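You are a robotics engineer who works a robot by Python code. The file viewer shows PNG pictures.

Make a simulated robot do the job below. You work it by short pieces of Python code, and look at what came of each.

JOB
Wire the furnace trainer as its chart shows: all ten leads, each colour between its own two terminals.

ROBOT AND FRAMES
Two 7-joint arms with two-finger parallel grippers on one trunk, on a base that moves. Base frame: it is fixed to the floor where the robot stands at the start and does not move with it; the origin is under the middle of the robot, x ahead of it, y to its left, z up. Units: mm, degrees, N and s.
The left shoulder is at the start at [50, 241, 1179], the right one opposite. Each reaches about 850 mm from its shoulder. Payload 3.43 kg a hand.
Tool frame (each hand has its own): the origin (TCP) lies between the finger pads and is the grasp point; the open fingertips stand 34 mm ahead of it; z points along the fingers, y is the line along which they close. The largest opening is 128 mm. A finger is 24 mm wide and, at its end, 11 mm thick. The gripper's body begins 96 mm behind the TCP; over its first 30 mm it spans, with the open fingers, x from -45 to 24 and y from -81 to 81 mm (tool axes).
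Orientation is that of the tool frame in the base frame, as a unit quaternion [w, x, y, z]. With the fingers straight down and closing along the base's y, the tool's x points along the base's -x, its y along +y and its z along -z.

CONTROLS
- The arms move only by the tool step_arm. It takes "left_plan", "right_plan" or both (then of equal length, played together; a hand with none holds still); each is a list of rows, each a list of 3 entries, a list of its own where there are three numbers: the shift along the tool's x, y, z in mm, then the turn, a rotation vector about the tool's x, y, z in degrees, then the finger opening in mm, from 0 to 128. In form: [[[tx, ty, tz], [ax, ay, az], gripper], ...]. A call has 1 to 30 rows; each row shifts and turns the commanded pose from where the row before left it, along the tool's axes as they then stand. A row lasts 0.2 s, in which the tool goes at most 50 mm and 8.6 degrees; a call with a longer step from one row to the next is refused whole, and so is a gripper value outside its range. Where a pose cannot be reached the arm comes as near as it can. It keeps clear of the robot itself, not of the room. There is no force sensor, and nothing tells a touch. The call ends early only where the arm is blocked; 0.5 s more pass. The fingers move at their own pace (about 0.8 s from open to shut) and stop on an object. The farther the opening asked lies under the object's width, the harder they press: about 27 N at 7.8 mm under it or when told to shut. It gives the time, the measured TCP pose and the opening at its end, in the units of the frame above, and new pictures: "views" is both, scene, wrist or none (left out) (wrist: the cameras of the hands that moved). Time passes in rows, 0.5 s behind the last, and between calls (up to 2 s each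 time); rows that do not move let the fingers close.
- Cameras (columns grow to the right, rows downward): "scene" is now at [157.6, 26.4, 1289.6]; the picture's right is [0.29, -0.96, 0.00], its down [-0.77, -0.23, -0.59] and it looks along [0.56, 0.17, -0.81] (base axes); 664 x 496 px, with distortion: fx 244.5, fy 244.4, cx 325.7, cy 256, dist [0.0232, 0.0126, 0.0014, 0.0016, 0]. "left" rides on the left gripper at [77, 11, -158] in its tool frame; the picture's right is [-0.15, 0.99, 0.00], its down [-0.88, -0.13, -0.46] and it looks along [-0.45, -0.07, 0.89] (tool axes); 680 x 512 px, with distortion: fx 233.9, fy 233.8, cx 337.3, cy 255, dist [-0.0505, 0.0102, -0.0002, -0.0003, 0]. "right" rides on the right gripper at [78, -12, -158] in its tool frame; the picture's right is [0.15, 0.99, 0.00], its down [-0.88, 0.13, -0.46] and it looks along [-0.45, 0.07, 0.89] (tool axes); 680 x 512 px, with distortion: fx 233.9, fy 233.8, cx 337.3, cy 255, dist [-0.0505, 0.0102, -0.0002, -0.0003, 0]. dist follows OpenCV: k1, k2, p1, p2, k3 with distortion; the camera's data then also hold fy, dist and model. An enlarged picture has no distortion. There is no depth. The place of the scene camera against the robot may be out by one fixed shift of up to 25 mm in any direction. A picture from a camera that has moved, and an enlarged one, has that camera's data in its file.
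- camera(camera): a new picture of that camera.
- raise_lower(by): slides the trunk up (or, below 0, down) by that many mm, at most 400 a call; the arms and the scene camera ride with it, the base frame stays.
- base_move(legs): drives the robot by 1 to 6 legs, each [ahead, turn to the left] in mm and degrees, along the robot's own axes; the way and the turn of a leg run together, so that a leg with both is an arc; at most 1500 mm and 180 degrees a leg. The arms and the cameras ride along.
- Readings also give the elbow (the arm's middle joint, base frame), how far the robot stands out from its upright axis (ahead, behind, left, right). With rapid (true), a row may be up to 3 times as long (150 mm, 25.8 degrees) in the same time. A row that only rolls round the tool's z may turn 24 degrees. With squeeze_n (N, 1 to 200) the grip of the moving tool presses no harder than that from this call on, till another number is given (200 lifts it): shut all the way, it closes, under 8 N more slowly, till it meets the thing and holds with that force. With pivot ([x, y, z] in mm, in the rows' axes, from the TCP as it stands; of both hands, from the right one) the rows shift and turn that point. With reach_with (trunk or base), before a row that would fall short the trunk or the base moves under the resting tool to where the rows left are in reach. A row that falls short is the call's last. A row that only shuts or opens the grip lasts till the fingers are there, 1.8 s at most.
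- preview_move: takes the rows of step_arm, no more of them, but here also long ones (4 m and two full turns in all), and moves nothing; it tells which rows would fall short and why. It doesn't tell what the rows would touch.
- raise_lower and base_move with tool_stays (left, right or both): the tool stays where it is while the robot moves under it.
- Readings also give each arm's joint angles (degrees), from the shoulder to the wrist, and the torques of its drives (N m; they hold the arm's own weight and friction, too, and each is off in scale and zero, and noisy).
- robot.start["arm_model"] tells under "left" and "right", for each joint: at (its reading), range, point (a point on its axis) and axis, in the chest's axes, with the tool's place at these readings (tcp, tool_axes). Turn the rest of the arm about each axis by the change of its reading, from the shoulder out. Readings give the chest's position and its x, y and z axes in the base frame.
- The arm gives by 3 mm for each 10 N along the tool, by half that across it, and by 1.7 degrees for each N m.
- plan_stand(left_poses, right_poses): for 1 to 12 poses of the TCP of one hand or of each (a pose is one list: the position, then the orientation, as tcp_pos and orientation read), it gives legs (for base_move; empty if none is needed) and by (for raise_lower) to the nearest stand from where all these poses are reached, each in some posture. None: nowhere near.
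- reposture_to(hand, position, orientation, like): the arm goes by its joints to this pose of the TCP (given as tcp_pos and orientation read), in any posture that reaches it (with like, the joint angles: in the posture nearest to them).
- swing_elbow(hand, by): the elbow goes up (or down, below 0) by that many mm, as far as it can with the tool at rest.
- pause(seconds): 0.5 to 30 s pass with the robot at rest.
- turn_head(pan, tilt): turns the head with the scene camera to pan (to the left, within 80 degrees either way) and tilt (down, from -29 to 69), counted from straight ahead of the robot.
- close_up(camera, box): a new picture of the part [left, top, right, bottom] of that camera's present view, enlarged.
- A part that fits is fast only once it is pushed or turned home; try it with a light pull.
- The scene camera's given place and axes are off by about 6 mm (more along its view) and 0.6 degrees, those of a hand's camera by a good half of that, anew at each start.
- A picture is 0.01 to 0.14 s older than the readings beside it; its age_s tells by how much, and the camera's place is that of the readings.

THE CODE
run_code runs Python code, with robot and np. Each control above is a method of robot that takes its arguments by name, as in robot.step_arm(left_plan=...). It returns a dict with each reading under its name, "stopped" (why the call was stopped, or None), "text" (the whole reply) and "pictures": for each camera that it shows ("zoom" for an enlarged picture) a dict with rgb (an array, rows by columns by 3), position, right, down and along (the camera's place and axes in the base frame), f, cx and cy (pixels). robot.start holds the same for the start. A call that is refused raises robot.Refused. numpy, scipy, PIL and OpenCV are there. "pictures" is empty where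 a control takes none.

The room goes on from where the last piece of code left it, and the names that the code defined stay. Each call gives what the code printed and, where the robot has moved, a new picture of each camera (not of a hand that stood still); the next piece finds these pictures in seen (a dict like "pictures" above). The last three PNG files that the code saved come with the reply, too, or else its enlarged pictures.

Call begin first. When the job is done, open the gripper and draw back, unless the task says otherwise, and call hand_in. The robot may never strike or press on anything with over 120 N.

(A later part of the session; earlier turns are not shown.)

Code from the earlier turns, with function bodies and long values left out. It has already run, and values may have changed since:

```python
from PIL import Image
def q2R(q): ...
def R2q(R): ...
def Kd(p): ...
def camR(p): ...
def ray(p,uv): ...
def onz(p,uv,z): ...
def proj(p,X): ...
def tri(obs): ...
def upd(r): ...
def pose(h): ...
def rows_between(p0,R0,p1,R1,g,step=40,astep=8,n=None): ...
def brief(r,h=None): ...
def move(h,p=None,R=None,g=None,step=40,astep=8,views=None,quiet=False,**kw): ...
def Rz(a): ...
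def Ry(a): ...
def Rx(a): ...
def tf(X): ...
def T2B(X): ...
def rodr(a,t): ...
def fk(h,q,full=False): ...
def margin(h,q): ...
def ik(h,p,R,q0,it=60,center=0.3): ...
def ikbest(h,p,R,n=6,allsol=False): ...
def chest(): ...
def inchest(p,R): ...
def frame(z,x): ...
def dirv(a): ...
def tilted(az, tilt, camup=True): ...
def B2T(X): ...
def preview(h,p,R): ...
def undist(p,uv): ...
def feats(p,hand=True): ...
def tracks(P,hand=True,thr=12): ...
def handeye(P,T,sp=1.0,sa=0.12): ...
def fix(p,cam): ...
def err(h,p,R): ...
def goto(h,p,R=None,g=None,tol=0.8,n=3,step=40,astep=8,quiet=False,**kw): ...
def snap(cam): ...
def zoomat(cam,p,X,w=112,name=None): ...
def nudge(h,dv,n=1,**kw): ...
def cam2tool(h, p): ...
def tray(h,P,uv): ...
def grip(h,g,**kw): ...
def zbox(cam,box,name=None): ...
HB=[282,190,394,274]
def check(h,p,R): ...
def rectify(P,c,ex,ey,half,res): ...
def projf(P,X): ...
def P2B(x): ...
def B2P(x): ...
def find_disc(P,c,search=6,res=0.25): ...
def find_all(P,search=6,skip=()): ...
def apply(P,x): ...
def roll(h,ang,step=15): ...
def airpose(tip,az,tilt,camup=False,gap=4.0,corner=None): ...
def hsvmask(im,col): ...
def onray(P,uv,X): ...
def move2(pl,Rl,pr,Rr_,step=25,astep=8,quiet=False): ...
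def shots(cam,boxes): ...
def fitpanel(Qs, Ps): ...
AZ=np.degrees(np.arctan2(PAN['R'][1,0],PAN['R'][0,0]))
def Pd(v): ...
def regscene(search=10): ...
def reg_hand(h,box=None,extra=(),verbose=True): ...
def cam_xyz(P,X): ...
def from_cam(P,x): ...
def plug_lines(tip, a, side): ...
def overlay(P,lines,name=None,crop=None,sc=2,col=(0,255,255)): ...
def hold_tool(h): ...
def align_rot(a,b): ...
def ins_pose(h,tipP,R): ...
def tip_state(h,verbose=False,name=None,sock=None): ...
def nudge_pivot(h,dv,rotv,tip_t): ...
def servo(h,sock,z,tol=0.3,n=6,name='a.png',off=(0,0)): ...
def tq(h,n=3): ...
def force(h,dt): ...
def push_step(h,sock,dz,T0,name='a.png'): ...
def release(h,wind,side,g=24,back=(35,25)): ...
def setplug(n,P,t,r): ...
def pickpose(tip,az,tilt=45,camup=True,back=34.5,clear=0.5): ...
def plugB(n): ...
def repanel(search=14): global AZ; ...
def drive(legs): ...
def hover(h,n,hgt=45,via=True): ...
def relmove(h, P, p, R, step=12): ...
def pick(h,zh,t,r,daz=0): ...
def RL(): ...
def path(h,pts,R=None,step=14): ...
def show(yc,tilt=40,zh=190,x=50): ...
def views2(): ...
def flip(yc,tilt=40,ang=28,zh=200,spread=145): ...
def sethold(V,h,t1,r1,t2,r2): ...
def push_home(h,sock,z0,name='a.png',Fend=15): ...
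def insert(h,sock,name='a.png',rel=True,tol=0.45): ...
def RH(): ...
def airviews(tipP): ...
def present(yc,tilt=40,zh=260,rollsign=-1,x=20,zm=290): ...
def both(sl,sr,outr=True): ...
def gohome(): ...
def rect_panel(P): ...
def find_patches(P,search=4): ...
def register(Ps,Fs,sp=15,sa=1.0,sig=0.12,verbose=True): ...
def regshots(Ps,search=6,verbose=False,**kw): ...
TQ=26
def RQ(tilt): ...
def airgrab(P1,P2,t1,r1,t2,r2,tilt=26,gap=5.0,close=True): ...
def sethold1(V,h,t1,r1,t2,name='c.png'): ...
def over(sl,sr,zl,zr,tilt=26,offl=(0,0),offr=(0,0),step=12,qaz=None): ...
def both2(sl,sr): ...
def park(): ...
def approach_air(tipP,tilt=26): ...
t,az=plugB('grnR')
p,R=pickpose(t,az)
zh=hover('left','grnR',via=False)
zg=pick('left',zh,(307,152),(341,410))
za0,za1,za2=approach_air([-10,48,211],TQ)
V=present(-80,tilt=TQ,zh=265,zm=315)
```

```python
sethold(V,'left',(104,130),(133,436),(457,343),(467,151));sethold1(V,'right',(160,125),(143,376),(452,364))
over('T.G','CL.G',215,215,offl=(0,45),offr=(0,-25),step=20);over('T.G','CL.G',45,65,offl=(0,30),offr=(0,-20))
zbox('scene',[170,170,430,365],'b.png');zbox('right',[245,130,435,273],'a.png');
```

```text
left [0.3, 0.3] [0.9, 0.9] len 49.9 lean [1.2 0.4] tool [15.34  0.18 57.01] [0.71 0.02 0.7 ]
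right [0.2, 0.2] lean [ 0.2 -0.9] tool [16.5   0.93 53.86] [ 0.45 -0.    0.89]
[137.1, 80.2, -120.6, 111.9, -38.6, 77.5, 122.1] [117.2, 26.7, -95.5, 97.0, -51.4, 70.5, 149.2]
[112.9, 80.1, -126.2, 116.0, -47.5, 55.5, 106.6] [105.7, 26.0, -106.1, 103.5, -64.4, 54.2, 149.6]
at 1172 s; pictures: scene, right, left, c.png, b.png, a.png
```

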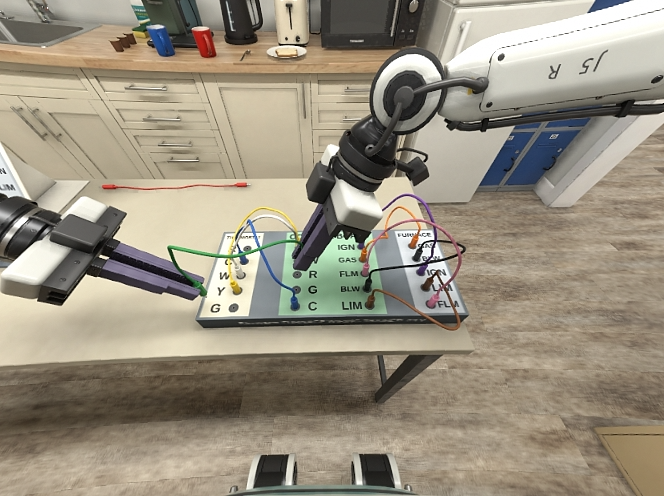

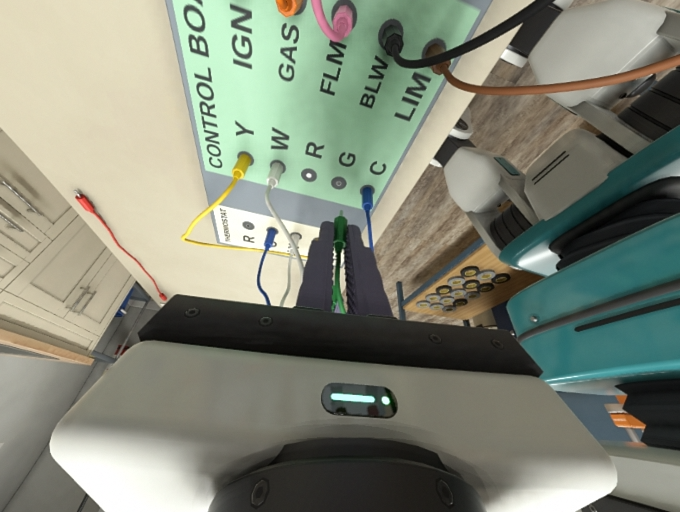

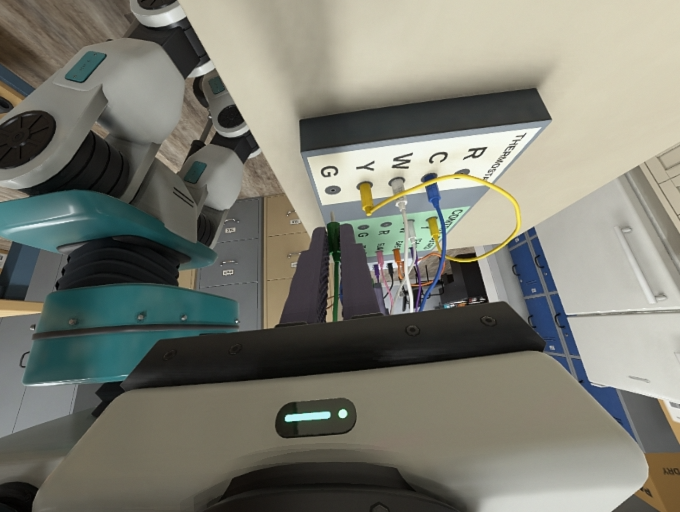

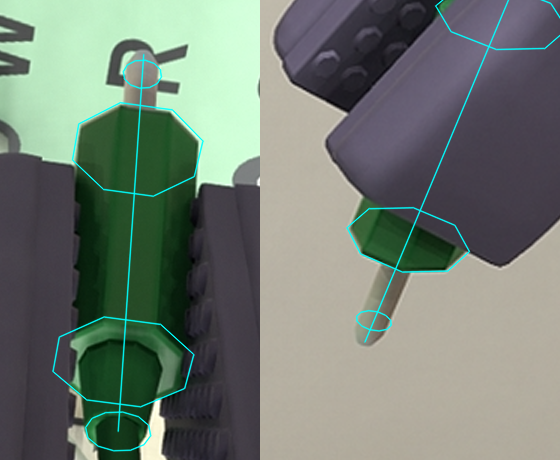

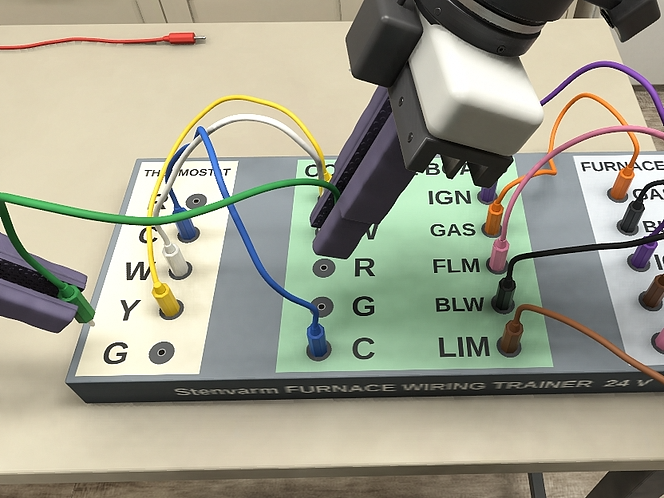

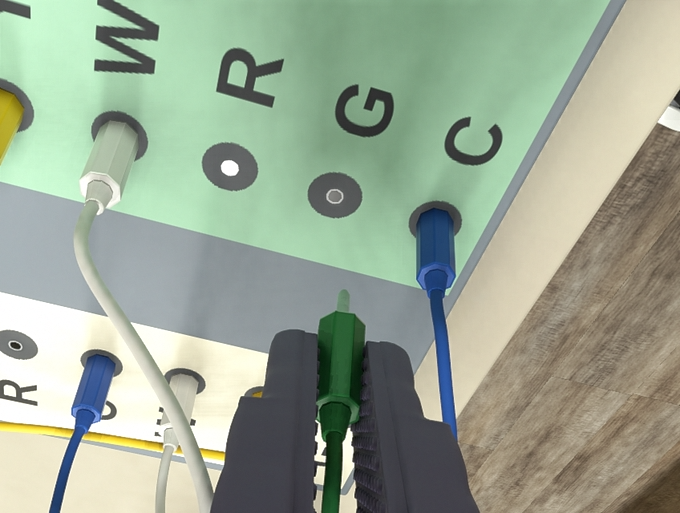

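```python
both2('T.G','CL.G')
```

```text
left tip-sock [-0.72  3.99 15.85] lean [0.1 0.1] loc [-0.01 -0.14]
  left tip-sock [-0.68 -0.16  4.7 ] lean [0.1 0.2] loc [-0.02 -0.12]
  left tip-sock [ 0.28 -0.31  4.6 ] lean [0.1 0.2] loc [-0.04 -0.1 ]
left T.G (0.2 -0.3 -1.1|0 -1 -1) (0.3 -0.5 -3.6|0 -1 2) (0.3 -0.4 -5.3|0 -1 4) (0.4 -0.4 -8.1|-0 -1 4) (0.4 -0.4 -9.8|-1 2 8) (0.4 -0.4 -12.4|0 -0 8) (0.3 -0.3 -14.3|-0 -1 9) (0.3 -0.5 -14.4|-2 -1 16) g 11.1
  right tip-sock [-1.48 -2.61 17.1 ] lean [-0.2  0.3] loc [-0.06  0.09]
  right tip-sock [ 1.45 -0.07  4.38] lean [-0.1  0.3] loc [-0.09  0.13]
  right tip-sock [-0.52 -0.14  4.41] lean [-0.1  0.3] loc [-0.04  0.11]
right CL.G (-1.3 0.1 -0.7|1 1 2) (-0.1 -0.2 -3.6|2 1 2) (-0.2 -0.2 -5.8|3 -0 2) (-0.1 -0.2 -7.8|2 -1 5) (-0.1 -0.2 -9.1|2 -2 8) (-0.1 -0.2 -12.3|3 0 7) (-0.1 -0.0 -13.7|3 -2 11) (-0.1 0.0 -13.7|2 -3 15) g 10.9
at 1223 s; pictures: scene, right, left, a.png, b.png, c.png
```

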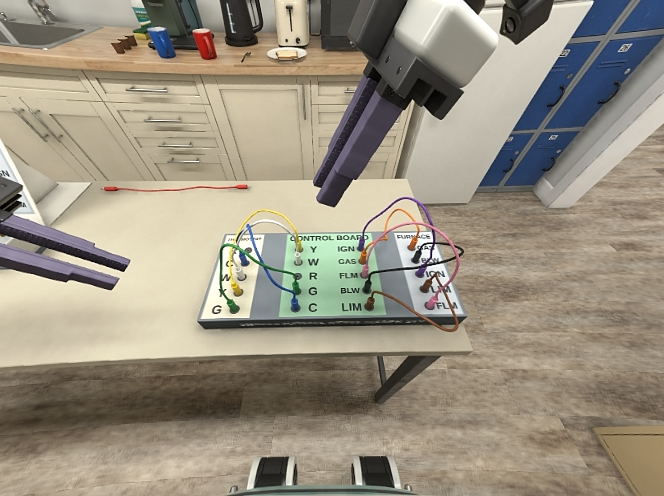

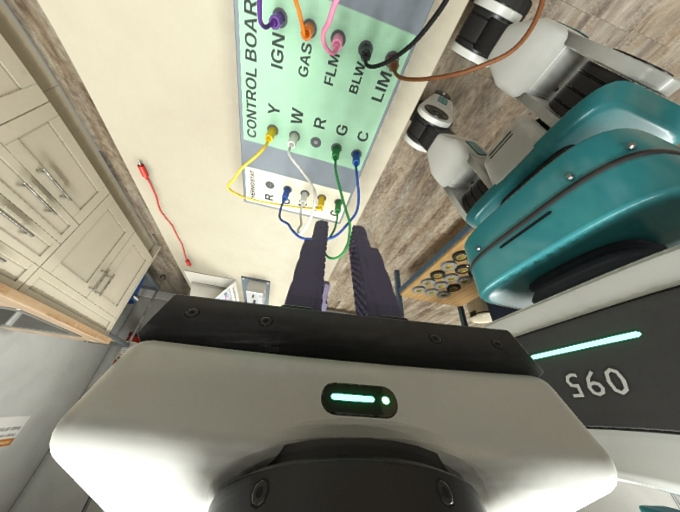

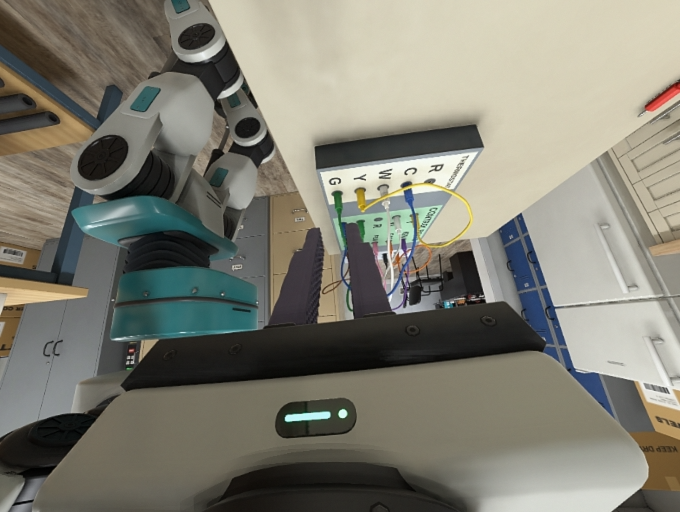

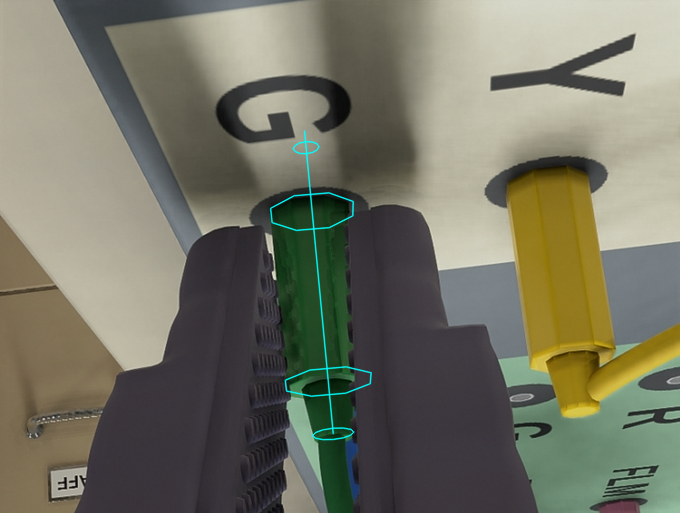

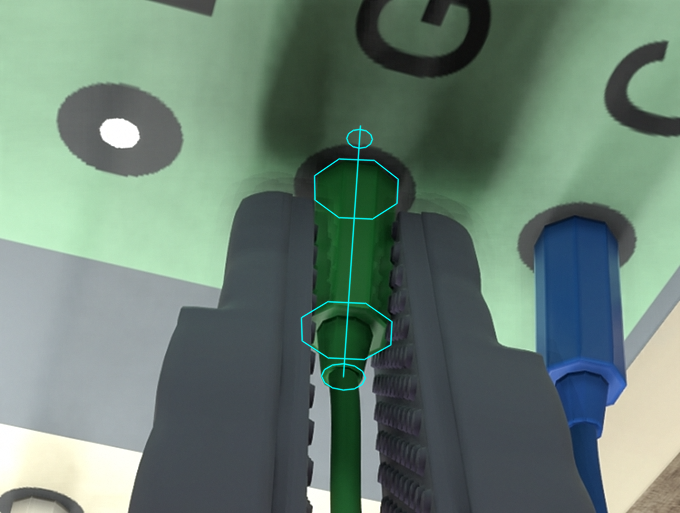

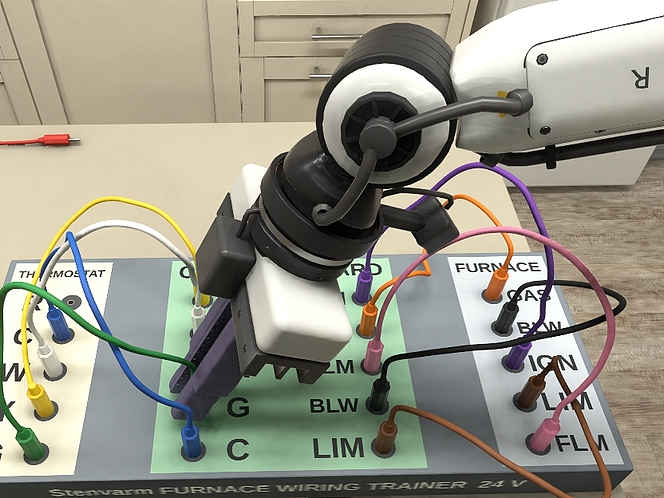

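```python
park()
drive([[80,0],[0,-27]])
t,az=plugB('redR')
for daz in(0,8,14,20,28):
    p,R=pickpose(t,az+daz);p=p+(dirv(az+daz)-dirv(az))*34
    pc,Rc_=inchest(p,R);print(daz,[ (int(m),None if q is None else q.round(0).tolist()) for m,q in (ikbest('left',pc+[0,0,dz],Rc_,4) for dz in(0,70))])
```

```text
left [479.4, -82.6, 1109.7] [0.228, 0.74, -0.555, 0.304] g 20.8 j [102.5, 74.8, -88.8, 89.6, -44.3, 88.6, -69.5]
base None [217.7, -477.5, -11.6] [-365.24   22.88  326.27]
panel 13 [-0.12  0.51  0.  ] [ 0.03 -0.06 -0.03] dz 0.2
0 [(-1, None), (17, [75.0, 59.0, -85.0, 19.0, -41.0, 91.0, -105.0])]
8 [(27, [49.0, 60.0, -44.0, 30.0, -62.0, 81.0, -97.0]), (37, [65.0, 70.0, -71.0, 42.0, -46.0, 78.0, -91.0])]
14 [(41, [62.0, 70.0, -85.0, 43.0, -31.0, 65.0, -96.0]), (46, [67.0, 76.0, -79.0, 52.0, -41.0, 68.0, -85.0])]
20 [(51, [57.0, 75.0, -79.0, 53.0, -34.0, 56.0, -89.0]), (55, [72.0, 80.0, -87.0, 60.0, -39.0, 59.0, -79.0])]
28 [(61, [43.0, 79.0, -65.0, 64.0, -40.0, 46.0, -78.0]), (62, [64.0, 85.0, -79.0, 70.0, -44.0, 50.0, -69.0])]
at 1231 s; pictures: scene, right, left
```

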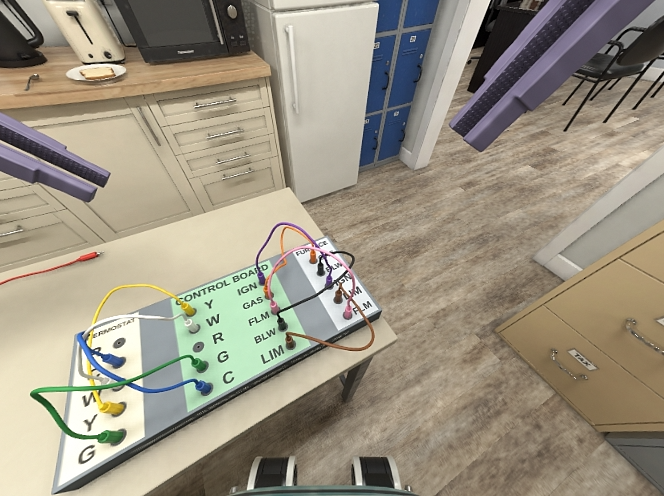

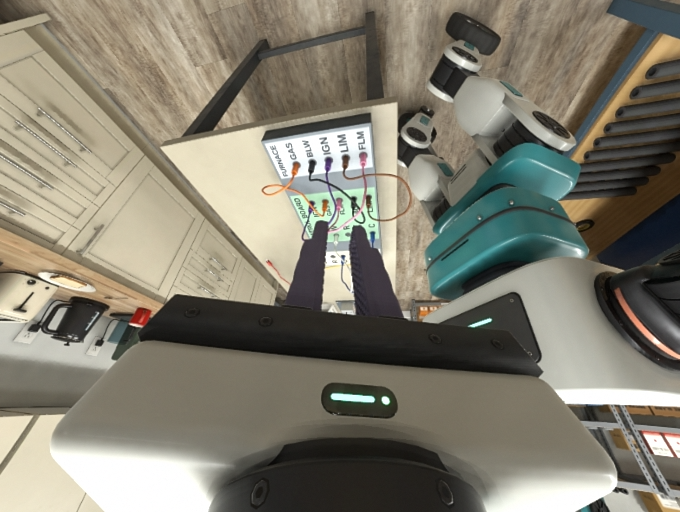

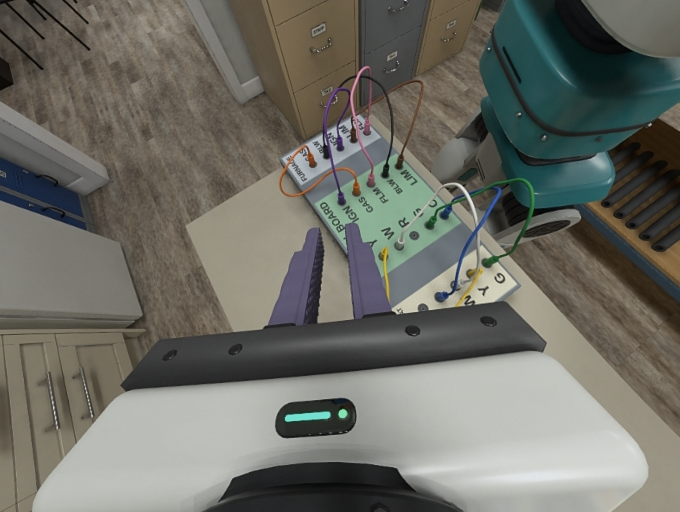

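```python
daz=10;p,R=pickpose(t,az+daz);p=p+(dirv(az+daz)-dirv(az))*34
path('left',[[260,260,230]],R,step=25)
check('left',p+[0,0,120],R);move('left',p+[0,0,120],R,g=30,step=20);check('left',p,R)
r=goto('left',p+[0,0,45],R,n=0,step=20);P=snap('left');zh=zoomat('left',P,t-dirv(az)*25,112,'a.png')
```

```text
left [260.21 260.9  230.47] [99.6, 92.8, -84.7, 81.5, -53.8, 81.8, -59.6]
left every row is in reach
left [826.3, -34.4, 973.0] [0.197, 0.794, -0.472, 0.328] g 30.0 j [84.1, 76.2, -91.6, 50.4, -41.2, 75.6, -84.6]
left every row is in reach
left err [-1.58  0.32 -1.18] [-0.   -0.11 -0.04] g 30.0 j [72.6, 71.1, -91.2, 43.1, -33.4, 71.2, -94.2]
at 1237 s; pictures: scene, left, a.png
```

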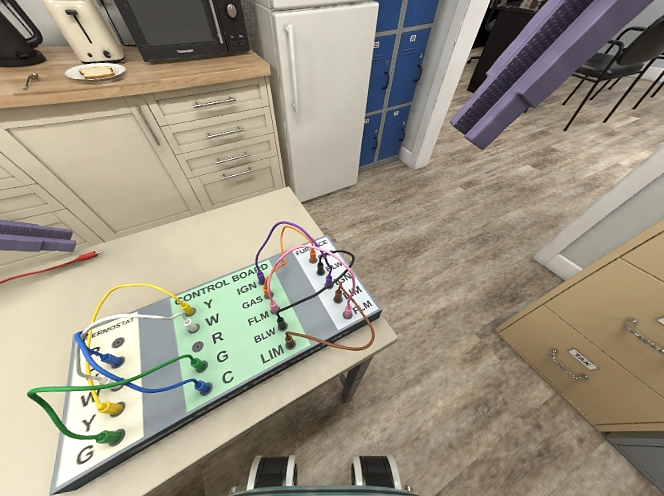

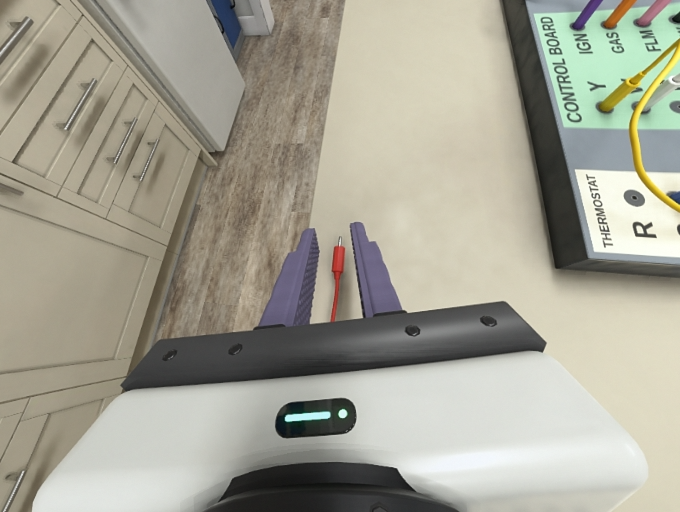

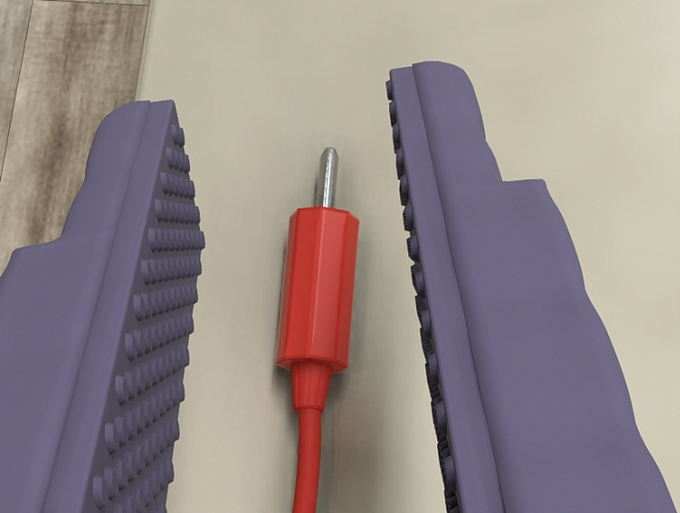

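```python
zg=pick('left',zh,(331,147),(309,407),daz=10)
for pt,a_,tl in[([300,300,140],-75,50),([240,320,330],-72,60),([180,280,500],-75,64),([130,230,612],-80,64)]:
    R=tilted(AZ+a_,tl,True)
    if not check('left',P2B(pt),R): break
    path('left',[pt],R)
```

```text
len 49.1 tip [356.22 233.17 -33.75] az -88.5
corr [-1.5  -2.52 -4.68]
touch 1 [ 0.38 -0.46  2.08] [-1.17  0.56 -0.2 ]
grip 11.5
left every row is in reach
left [301.17 296.83 139.97] [77.5, 90.1, -83.8, 67.5, -38.1, 70.8, -81.2]
left every row is in reach
left [239.25 319.87 330.57] [90.1, 100.6, -64.7, 76.3, -42.2, 86.8, -59.1]
left every row is in reach
left [176.16 277.4  498.47] [102.6, 84.5, -37.5, 73.8, -54.8, 105.6, -28.7]
left every row is in reach
left [131.05 231.23 612.17] [135.3, 64.4, -51.3, 59.6, -60.3, 115.6, -17.1]
at 1258 s; pictures: scene, left, a.png, b.png
```

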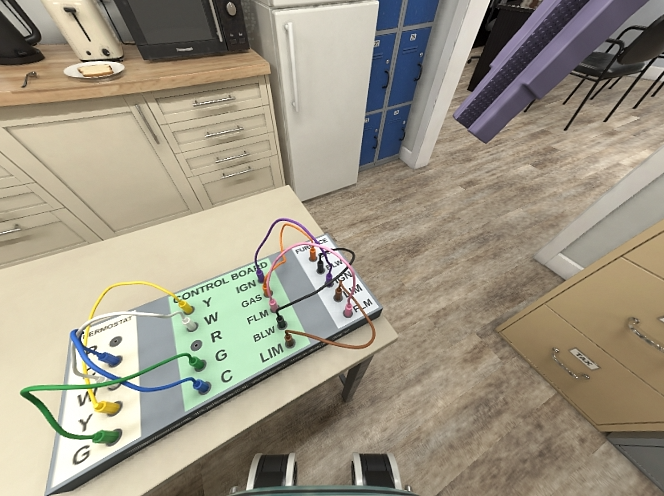

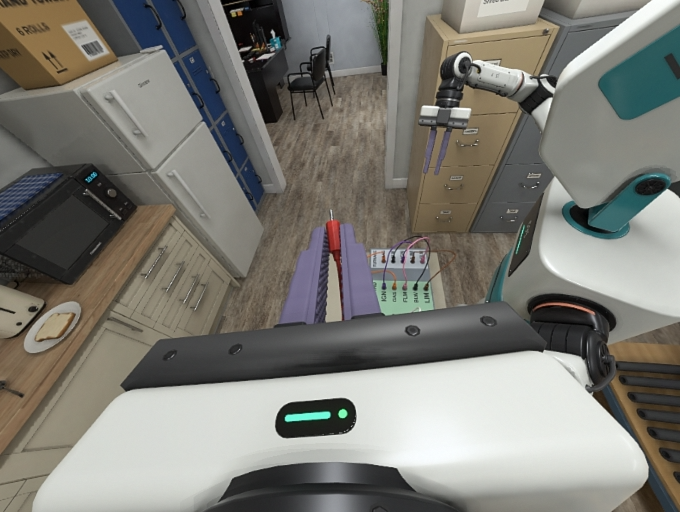

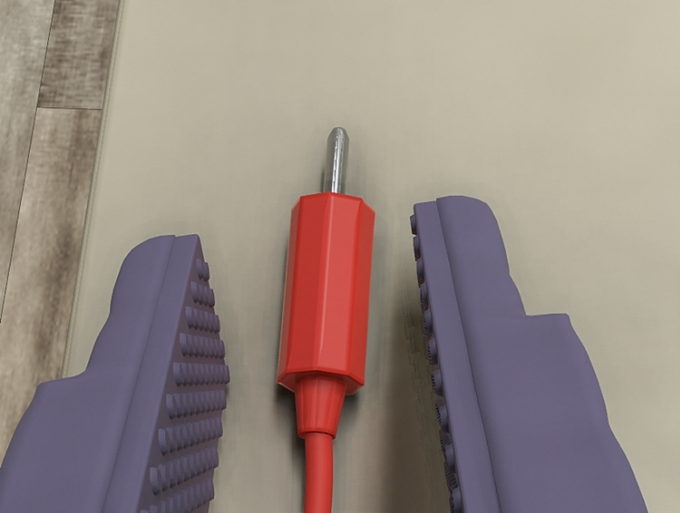

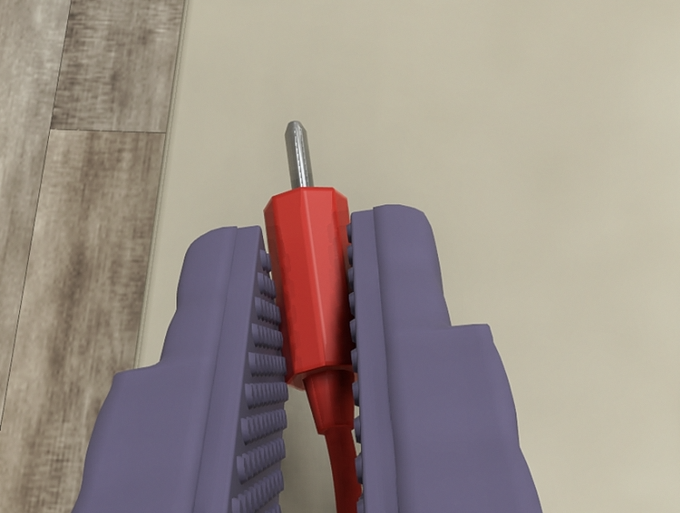

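```python
path('left',[[140,60,612]],tilted(AZ-90,60,True))
gohome()
path('left',[[-10,0,612]],RH())
za0,za1,za2=approach_air([-10,48,211],TQ);zbox('left',HB,'c.png');
```

```text
left [140.24  60.97 612.37] [126.7, 49.6, -54.3, 62.7, -57.5, 102.9, -15.9]
base None [142.9, -499.7, 15.7] [-438.06   23.08  317.57]
panel 15 [-0.34 -1.12  0.  ] [ 0.14 -0.13  0.02] dz -0.1
left [ -9.72   0.01 611.67] [125.4, 12.6, -54.7, 47.8, -54.3, 95.3, -22.9]
right [582.7, -425.6, 1136.8] [-0.12, 0.819, -0.529, -0.187] g 43.8 j [117.1, 33.6, -95.8, 93.2, -50.9, 77.9, 141.2]
reg 14 [ 0.22  0.34 -0.91 -0.08  0.06 -0.06] 9 [ 2.65  0.15 -1.55  0.01 -0.02 -0.06]
at 1280 s; pictures: scene, right, left, a.png, b.png, c.png
```

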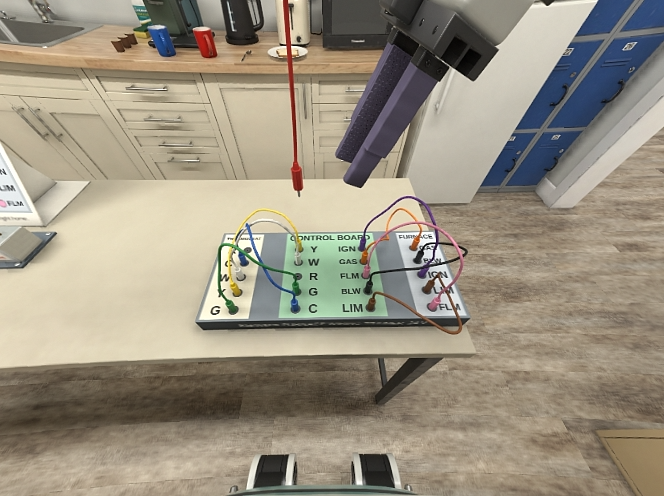

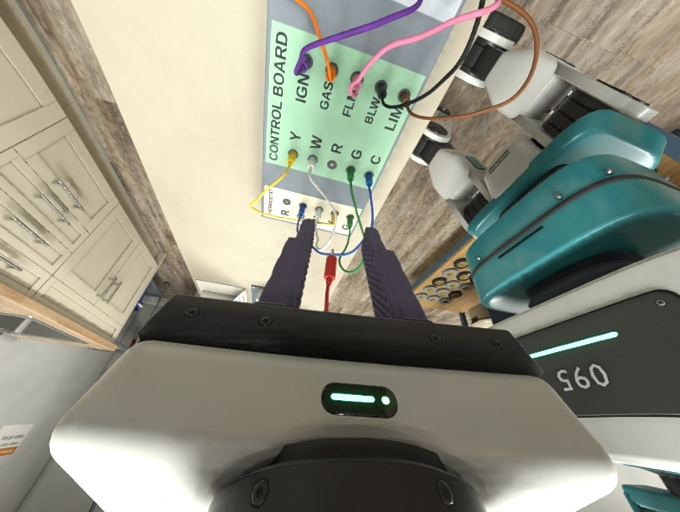

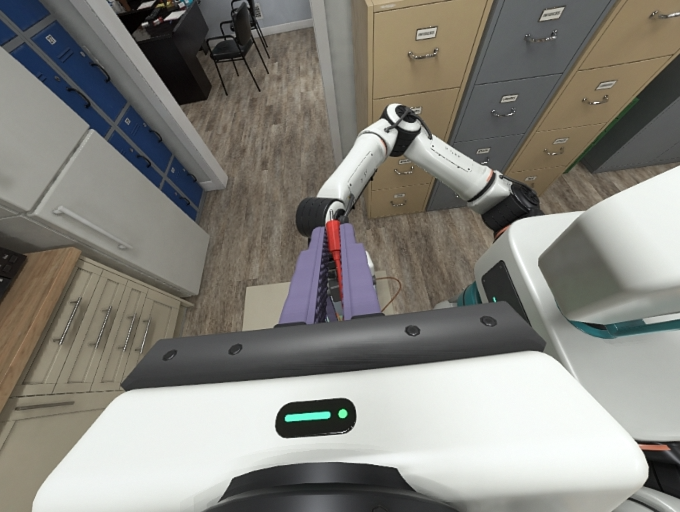

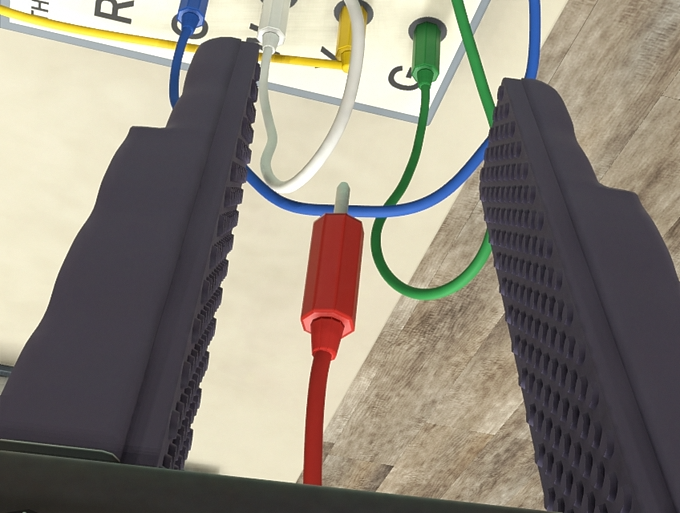

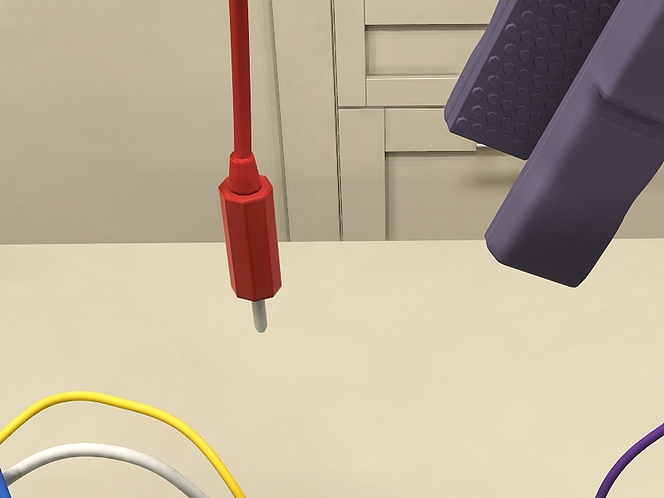

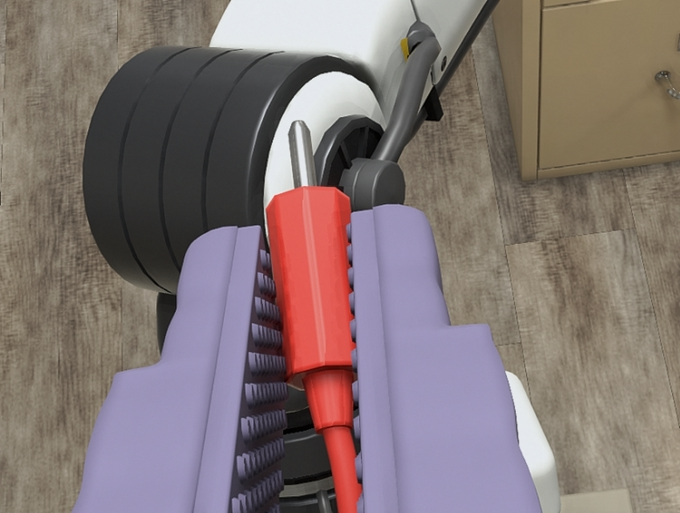

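```python
airgrab(za1,za2,(344,183),(324,354),(262,332),(242,158))
V=present(-80,tilt=TQ,zh=265,zm=315)
```

```text
tip [-11.78  48.09 212.51] [0.6, 0.6] [0.6, 0.6] len 49.4 lean [-1.2 -0.5]
[116.1, 23.2, -95.8, 90.2, -51.3, 73.4, 147.1] []
grip 11.5
left [521.5, -258.2, 1179.8] [0.304, 0.554, 0.74, -0.23] g 11.5 j [109.7, 57.6, -83.8, 101.9, -45.1, 75.4, 139.8]
scene [14, 0, 0, 68, 70] [-0.4   0.99 -0.91  0.07  0.06 -0.05]
left [7, 0, 14] [-1.85  0.51  0.67 -0.09  0.    0.11]
right [13, 24, 36] [ 2.87  0.2  -1.35  0.06 -0.2   0.04]
at 1297 s; pictures: scene, right, left, a.png, b.png
```

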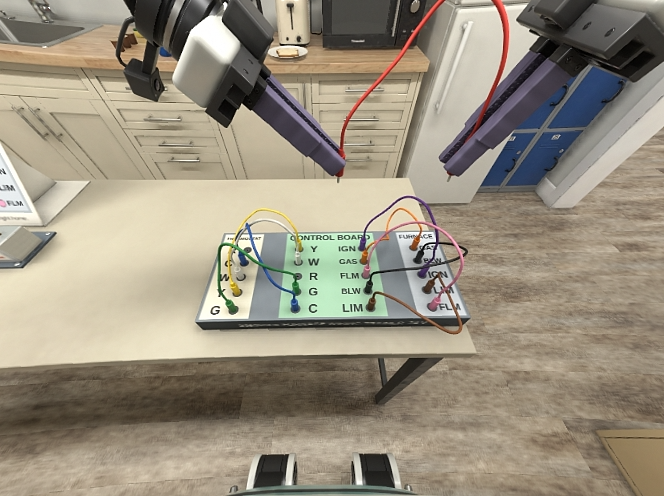

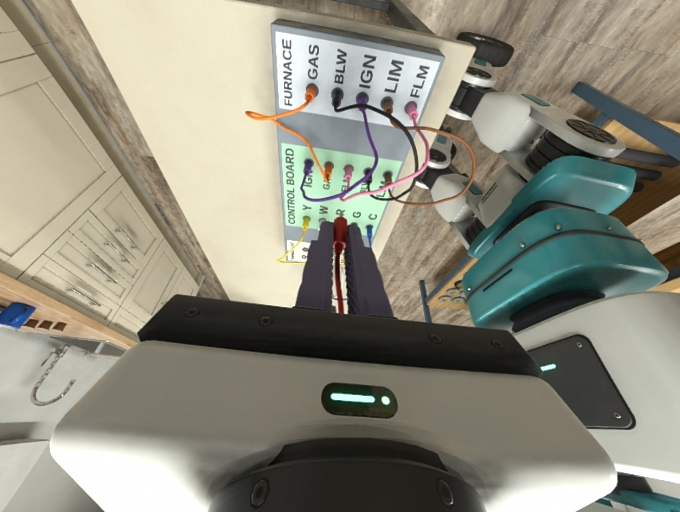

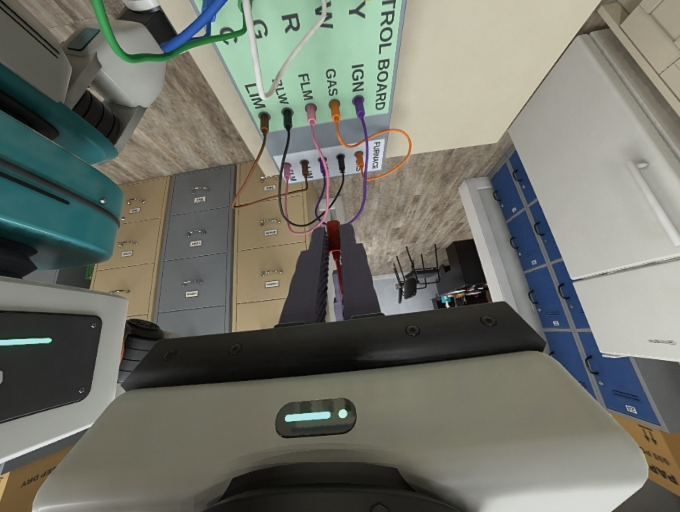

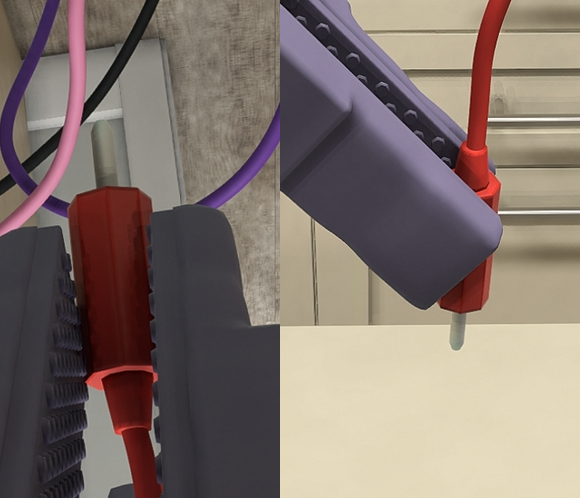

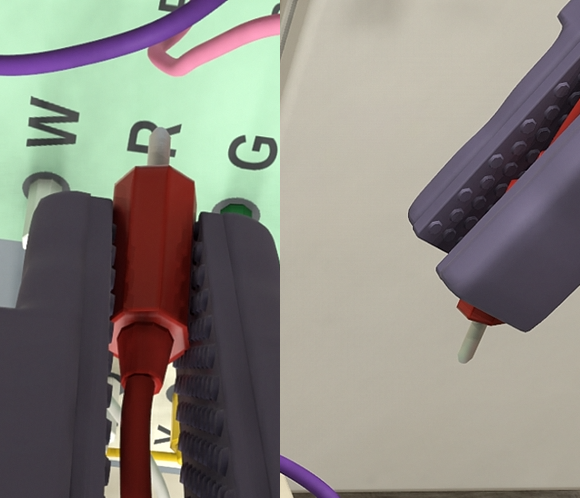

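```python
sethold(V,'left',(102,121),(133,427),(456,350),(474,150));sethold1(V,'right',(161,129),(142,384),(464,362))
over('T.R','CL.R',220,220,offl=(8,20),offr=(0,-25),step=20);over('T.R','CL.R',55,80,offl=(5,5),offr=(0,-20))
zbox('scene',[170,150,430,345],'b.png');zbox('left',[245,130,435,273],'a.png');
```

```text
left [0.2, 0.2] [0.1, 0.1] len 49.4 lean [0.9 1.9] tool [16.94  0.11 56.58] [0.73 0.01 0.68]
right [0.1, 0.1] lean [-0.3 -0.9] tool [16.73  0.98 50.95] [0.45 0.   0.89]
[99.9, 54.6, -84.4, 76.9, -44.8, 84.3, 117.1] [115.8, 24.6, -95.1, 89.9, -52.0, 73.0, 145.5]
[81.6, 56.6, -88.2, 83.2, -48.6, 66.6, 105.7] [104.3, 24.8, -104.8, 97.0, -62.7, 57.0, 145.0]
at 1304 s; pictures: scene, right, left, c.png, b.png, a.png
```

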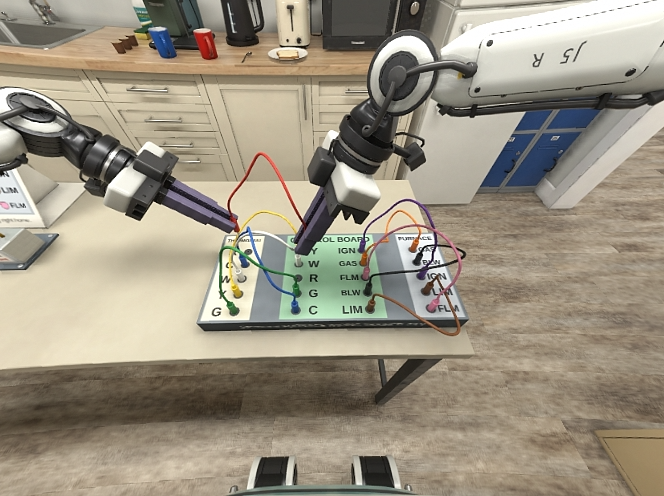

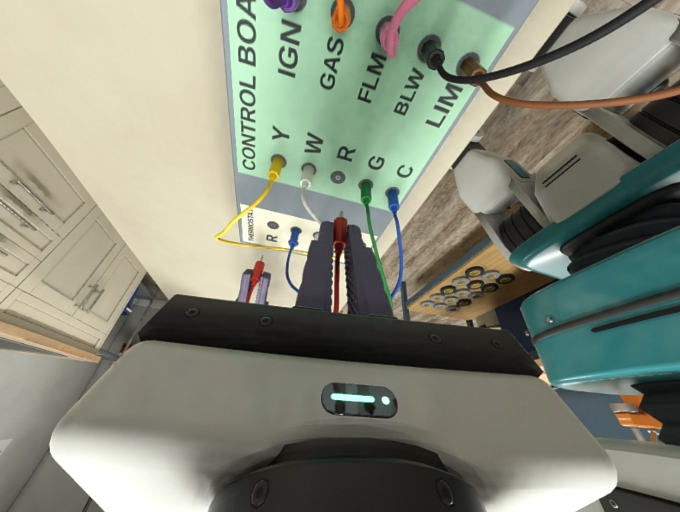

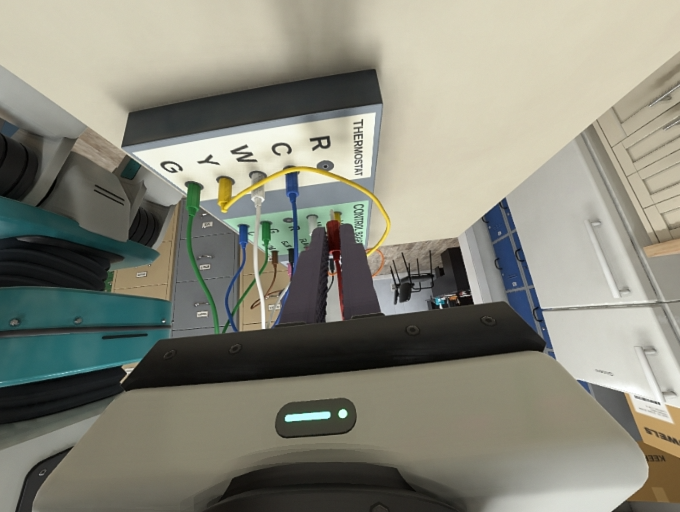

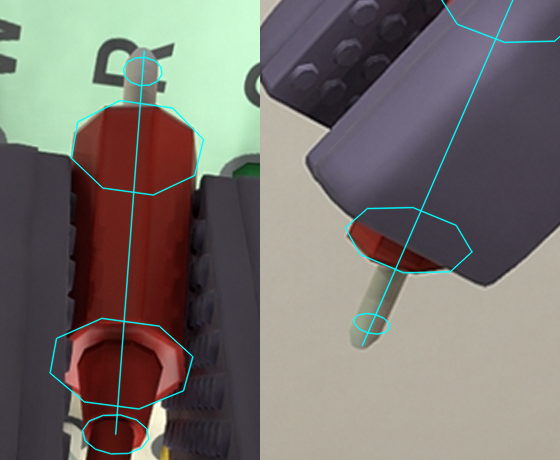

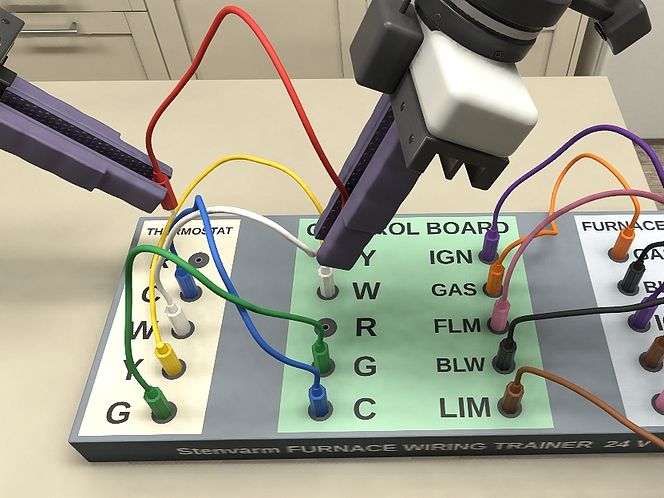

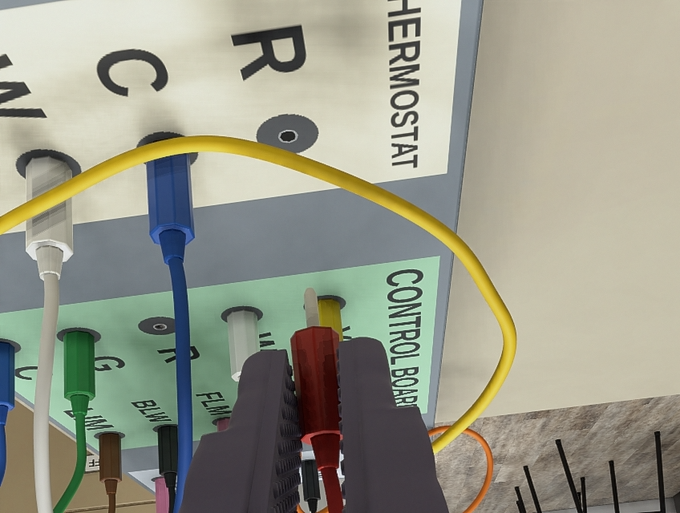

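```python
both2('T.R','CL.R')
```

```text
left tip-sock [-0.72  2.47 15.28] lean [-0.2  0.1] loc [ 0.01 -0.09]
  left tip-sock [ 0.2  -0.61  4.12] lean [-0.2  0.1] loc None
  left tip-sock [0.31 1.22 4.06] lean [-0.2  0. ] loc [-0.01 -0.2 ]
  left tip-sock [-0.47  0.2   4.49] lean [-0.2  0. ] loc [ 0.   -0.13]
left T.R (-0.9 -0.1 -0.8|0 -0 0) (0.2 -0.9 -3.3|2 -1 2) (0.1 -1.4 -4.9|3 -0 4) (0.1 -1.4 -8.0|2 -1 4) (0.1 -1.3 -9.0|2 -0 7) (0.2 -1.2 -9.8|1 -0 9) (0.2 -1.0 -13.3|2 -1 8) (0.1 -1.4 -14.4|2 -0 11) (0.1 -1.5 -14.4|1 -0 15) g 11.5
  right tip-sock [-1.34 -2.66 15.99] lean [-0.1  0.3] loc [-0.   0.1]
  right tip-sock [-0.36 -1.12  5.74] lean [-0.1  0.3] loc [-0.04  0.1 ]
  right tip-sock [-0.47 -0.19  3.85] lean [-0.1  0.3] loc [-0.   0.1]
right CL.R (0.3 0.9 -0.5|0 -0 0) (0.1 0.2 -1.5|-1 -3 4) (-0.0 -0.3 -5.1|0 -3 3) (-0.0 -0.4 -7.3|-1 -4 5) (-0.0 -0.3 -8.7|-2 -5 8) (0.0 -0.4 -11.7|-2 -5 8) (-0.0 -0.3 -13.4|-2 -5 11) (-0.0 -0.3 -13.5|-3 -6 15) (0.0 -0.3 -13.5|-3 -6 18) g 11.5
at 1363 s; pictures: scene, right, left, a.png, b.png, c.png
```

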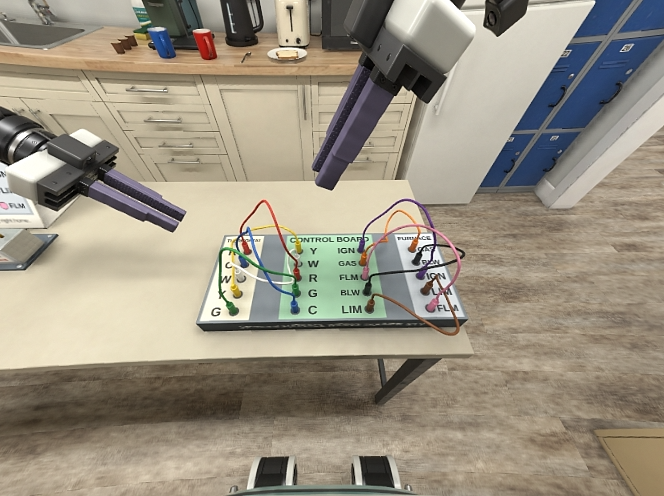

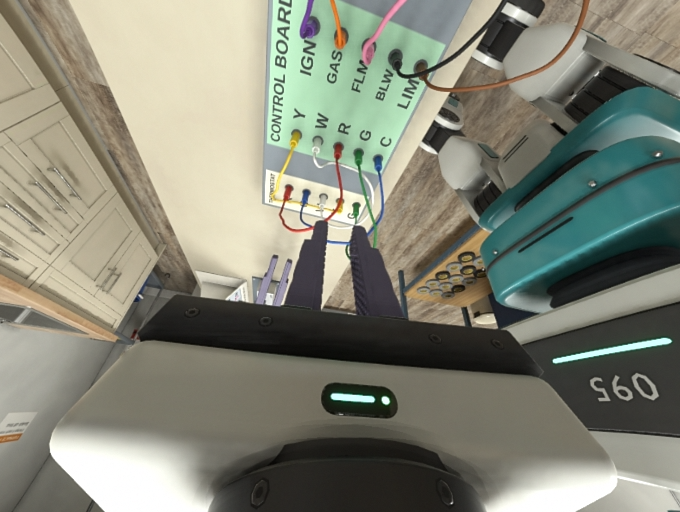

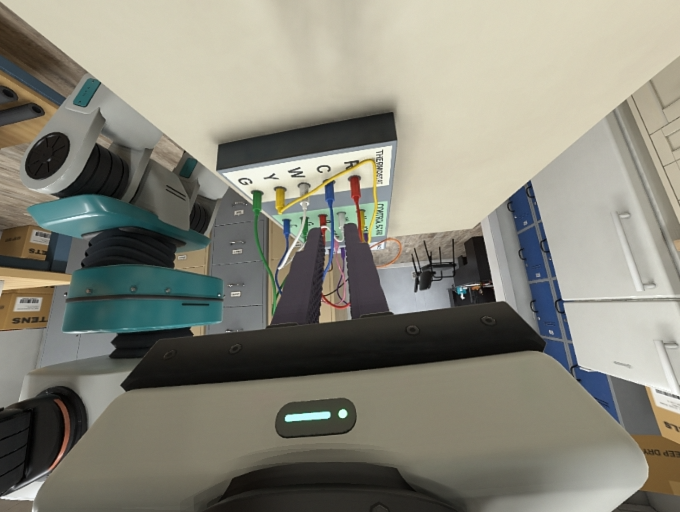

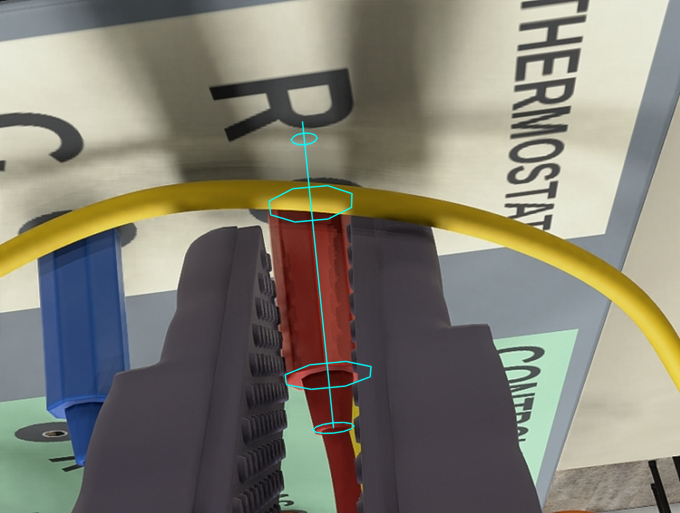

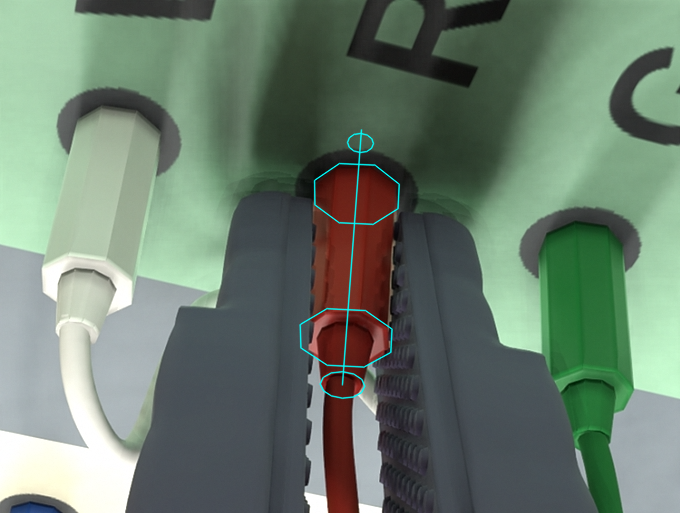

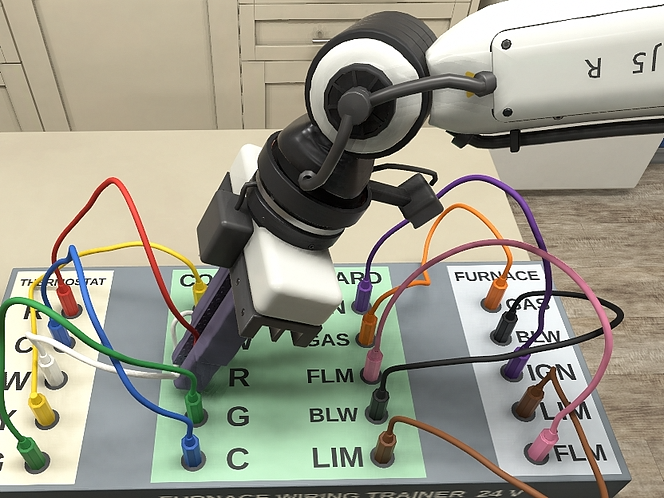

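```python
zbox('scene',[190,190,340,335],'a.png');zbox('scene',[330,190,480,340],'b.png');zbox('left',[225,135,405,260],'c.png')
print(pose('left'),pose('right'))
```

```text
(array([545.7, -90.5, 992.7]), array([[-0.17,  0.98,  0.12],
       [ 0.62,  0.2 , -0.76],
       [-0.76, -0.06, -0.64]])) (array([ 574.7, -398.4, 1128.6]), array([[ 0.37, -0.91, -0.19],
       [-0.81, -0.41,  0.42],
       [-0.46, -0.  , -0.89]]))
at 1363 s; pictures: a.png, b.png, c.png
```

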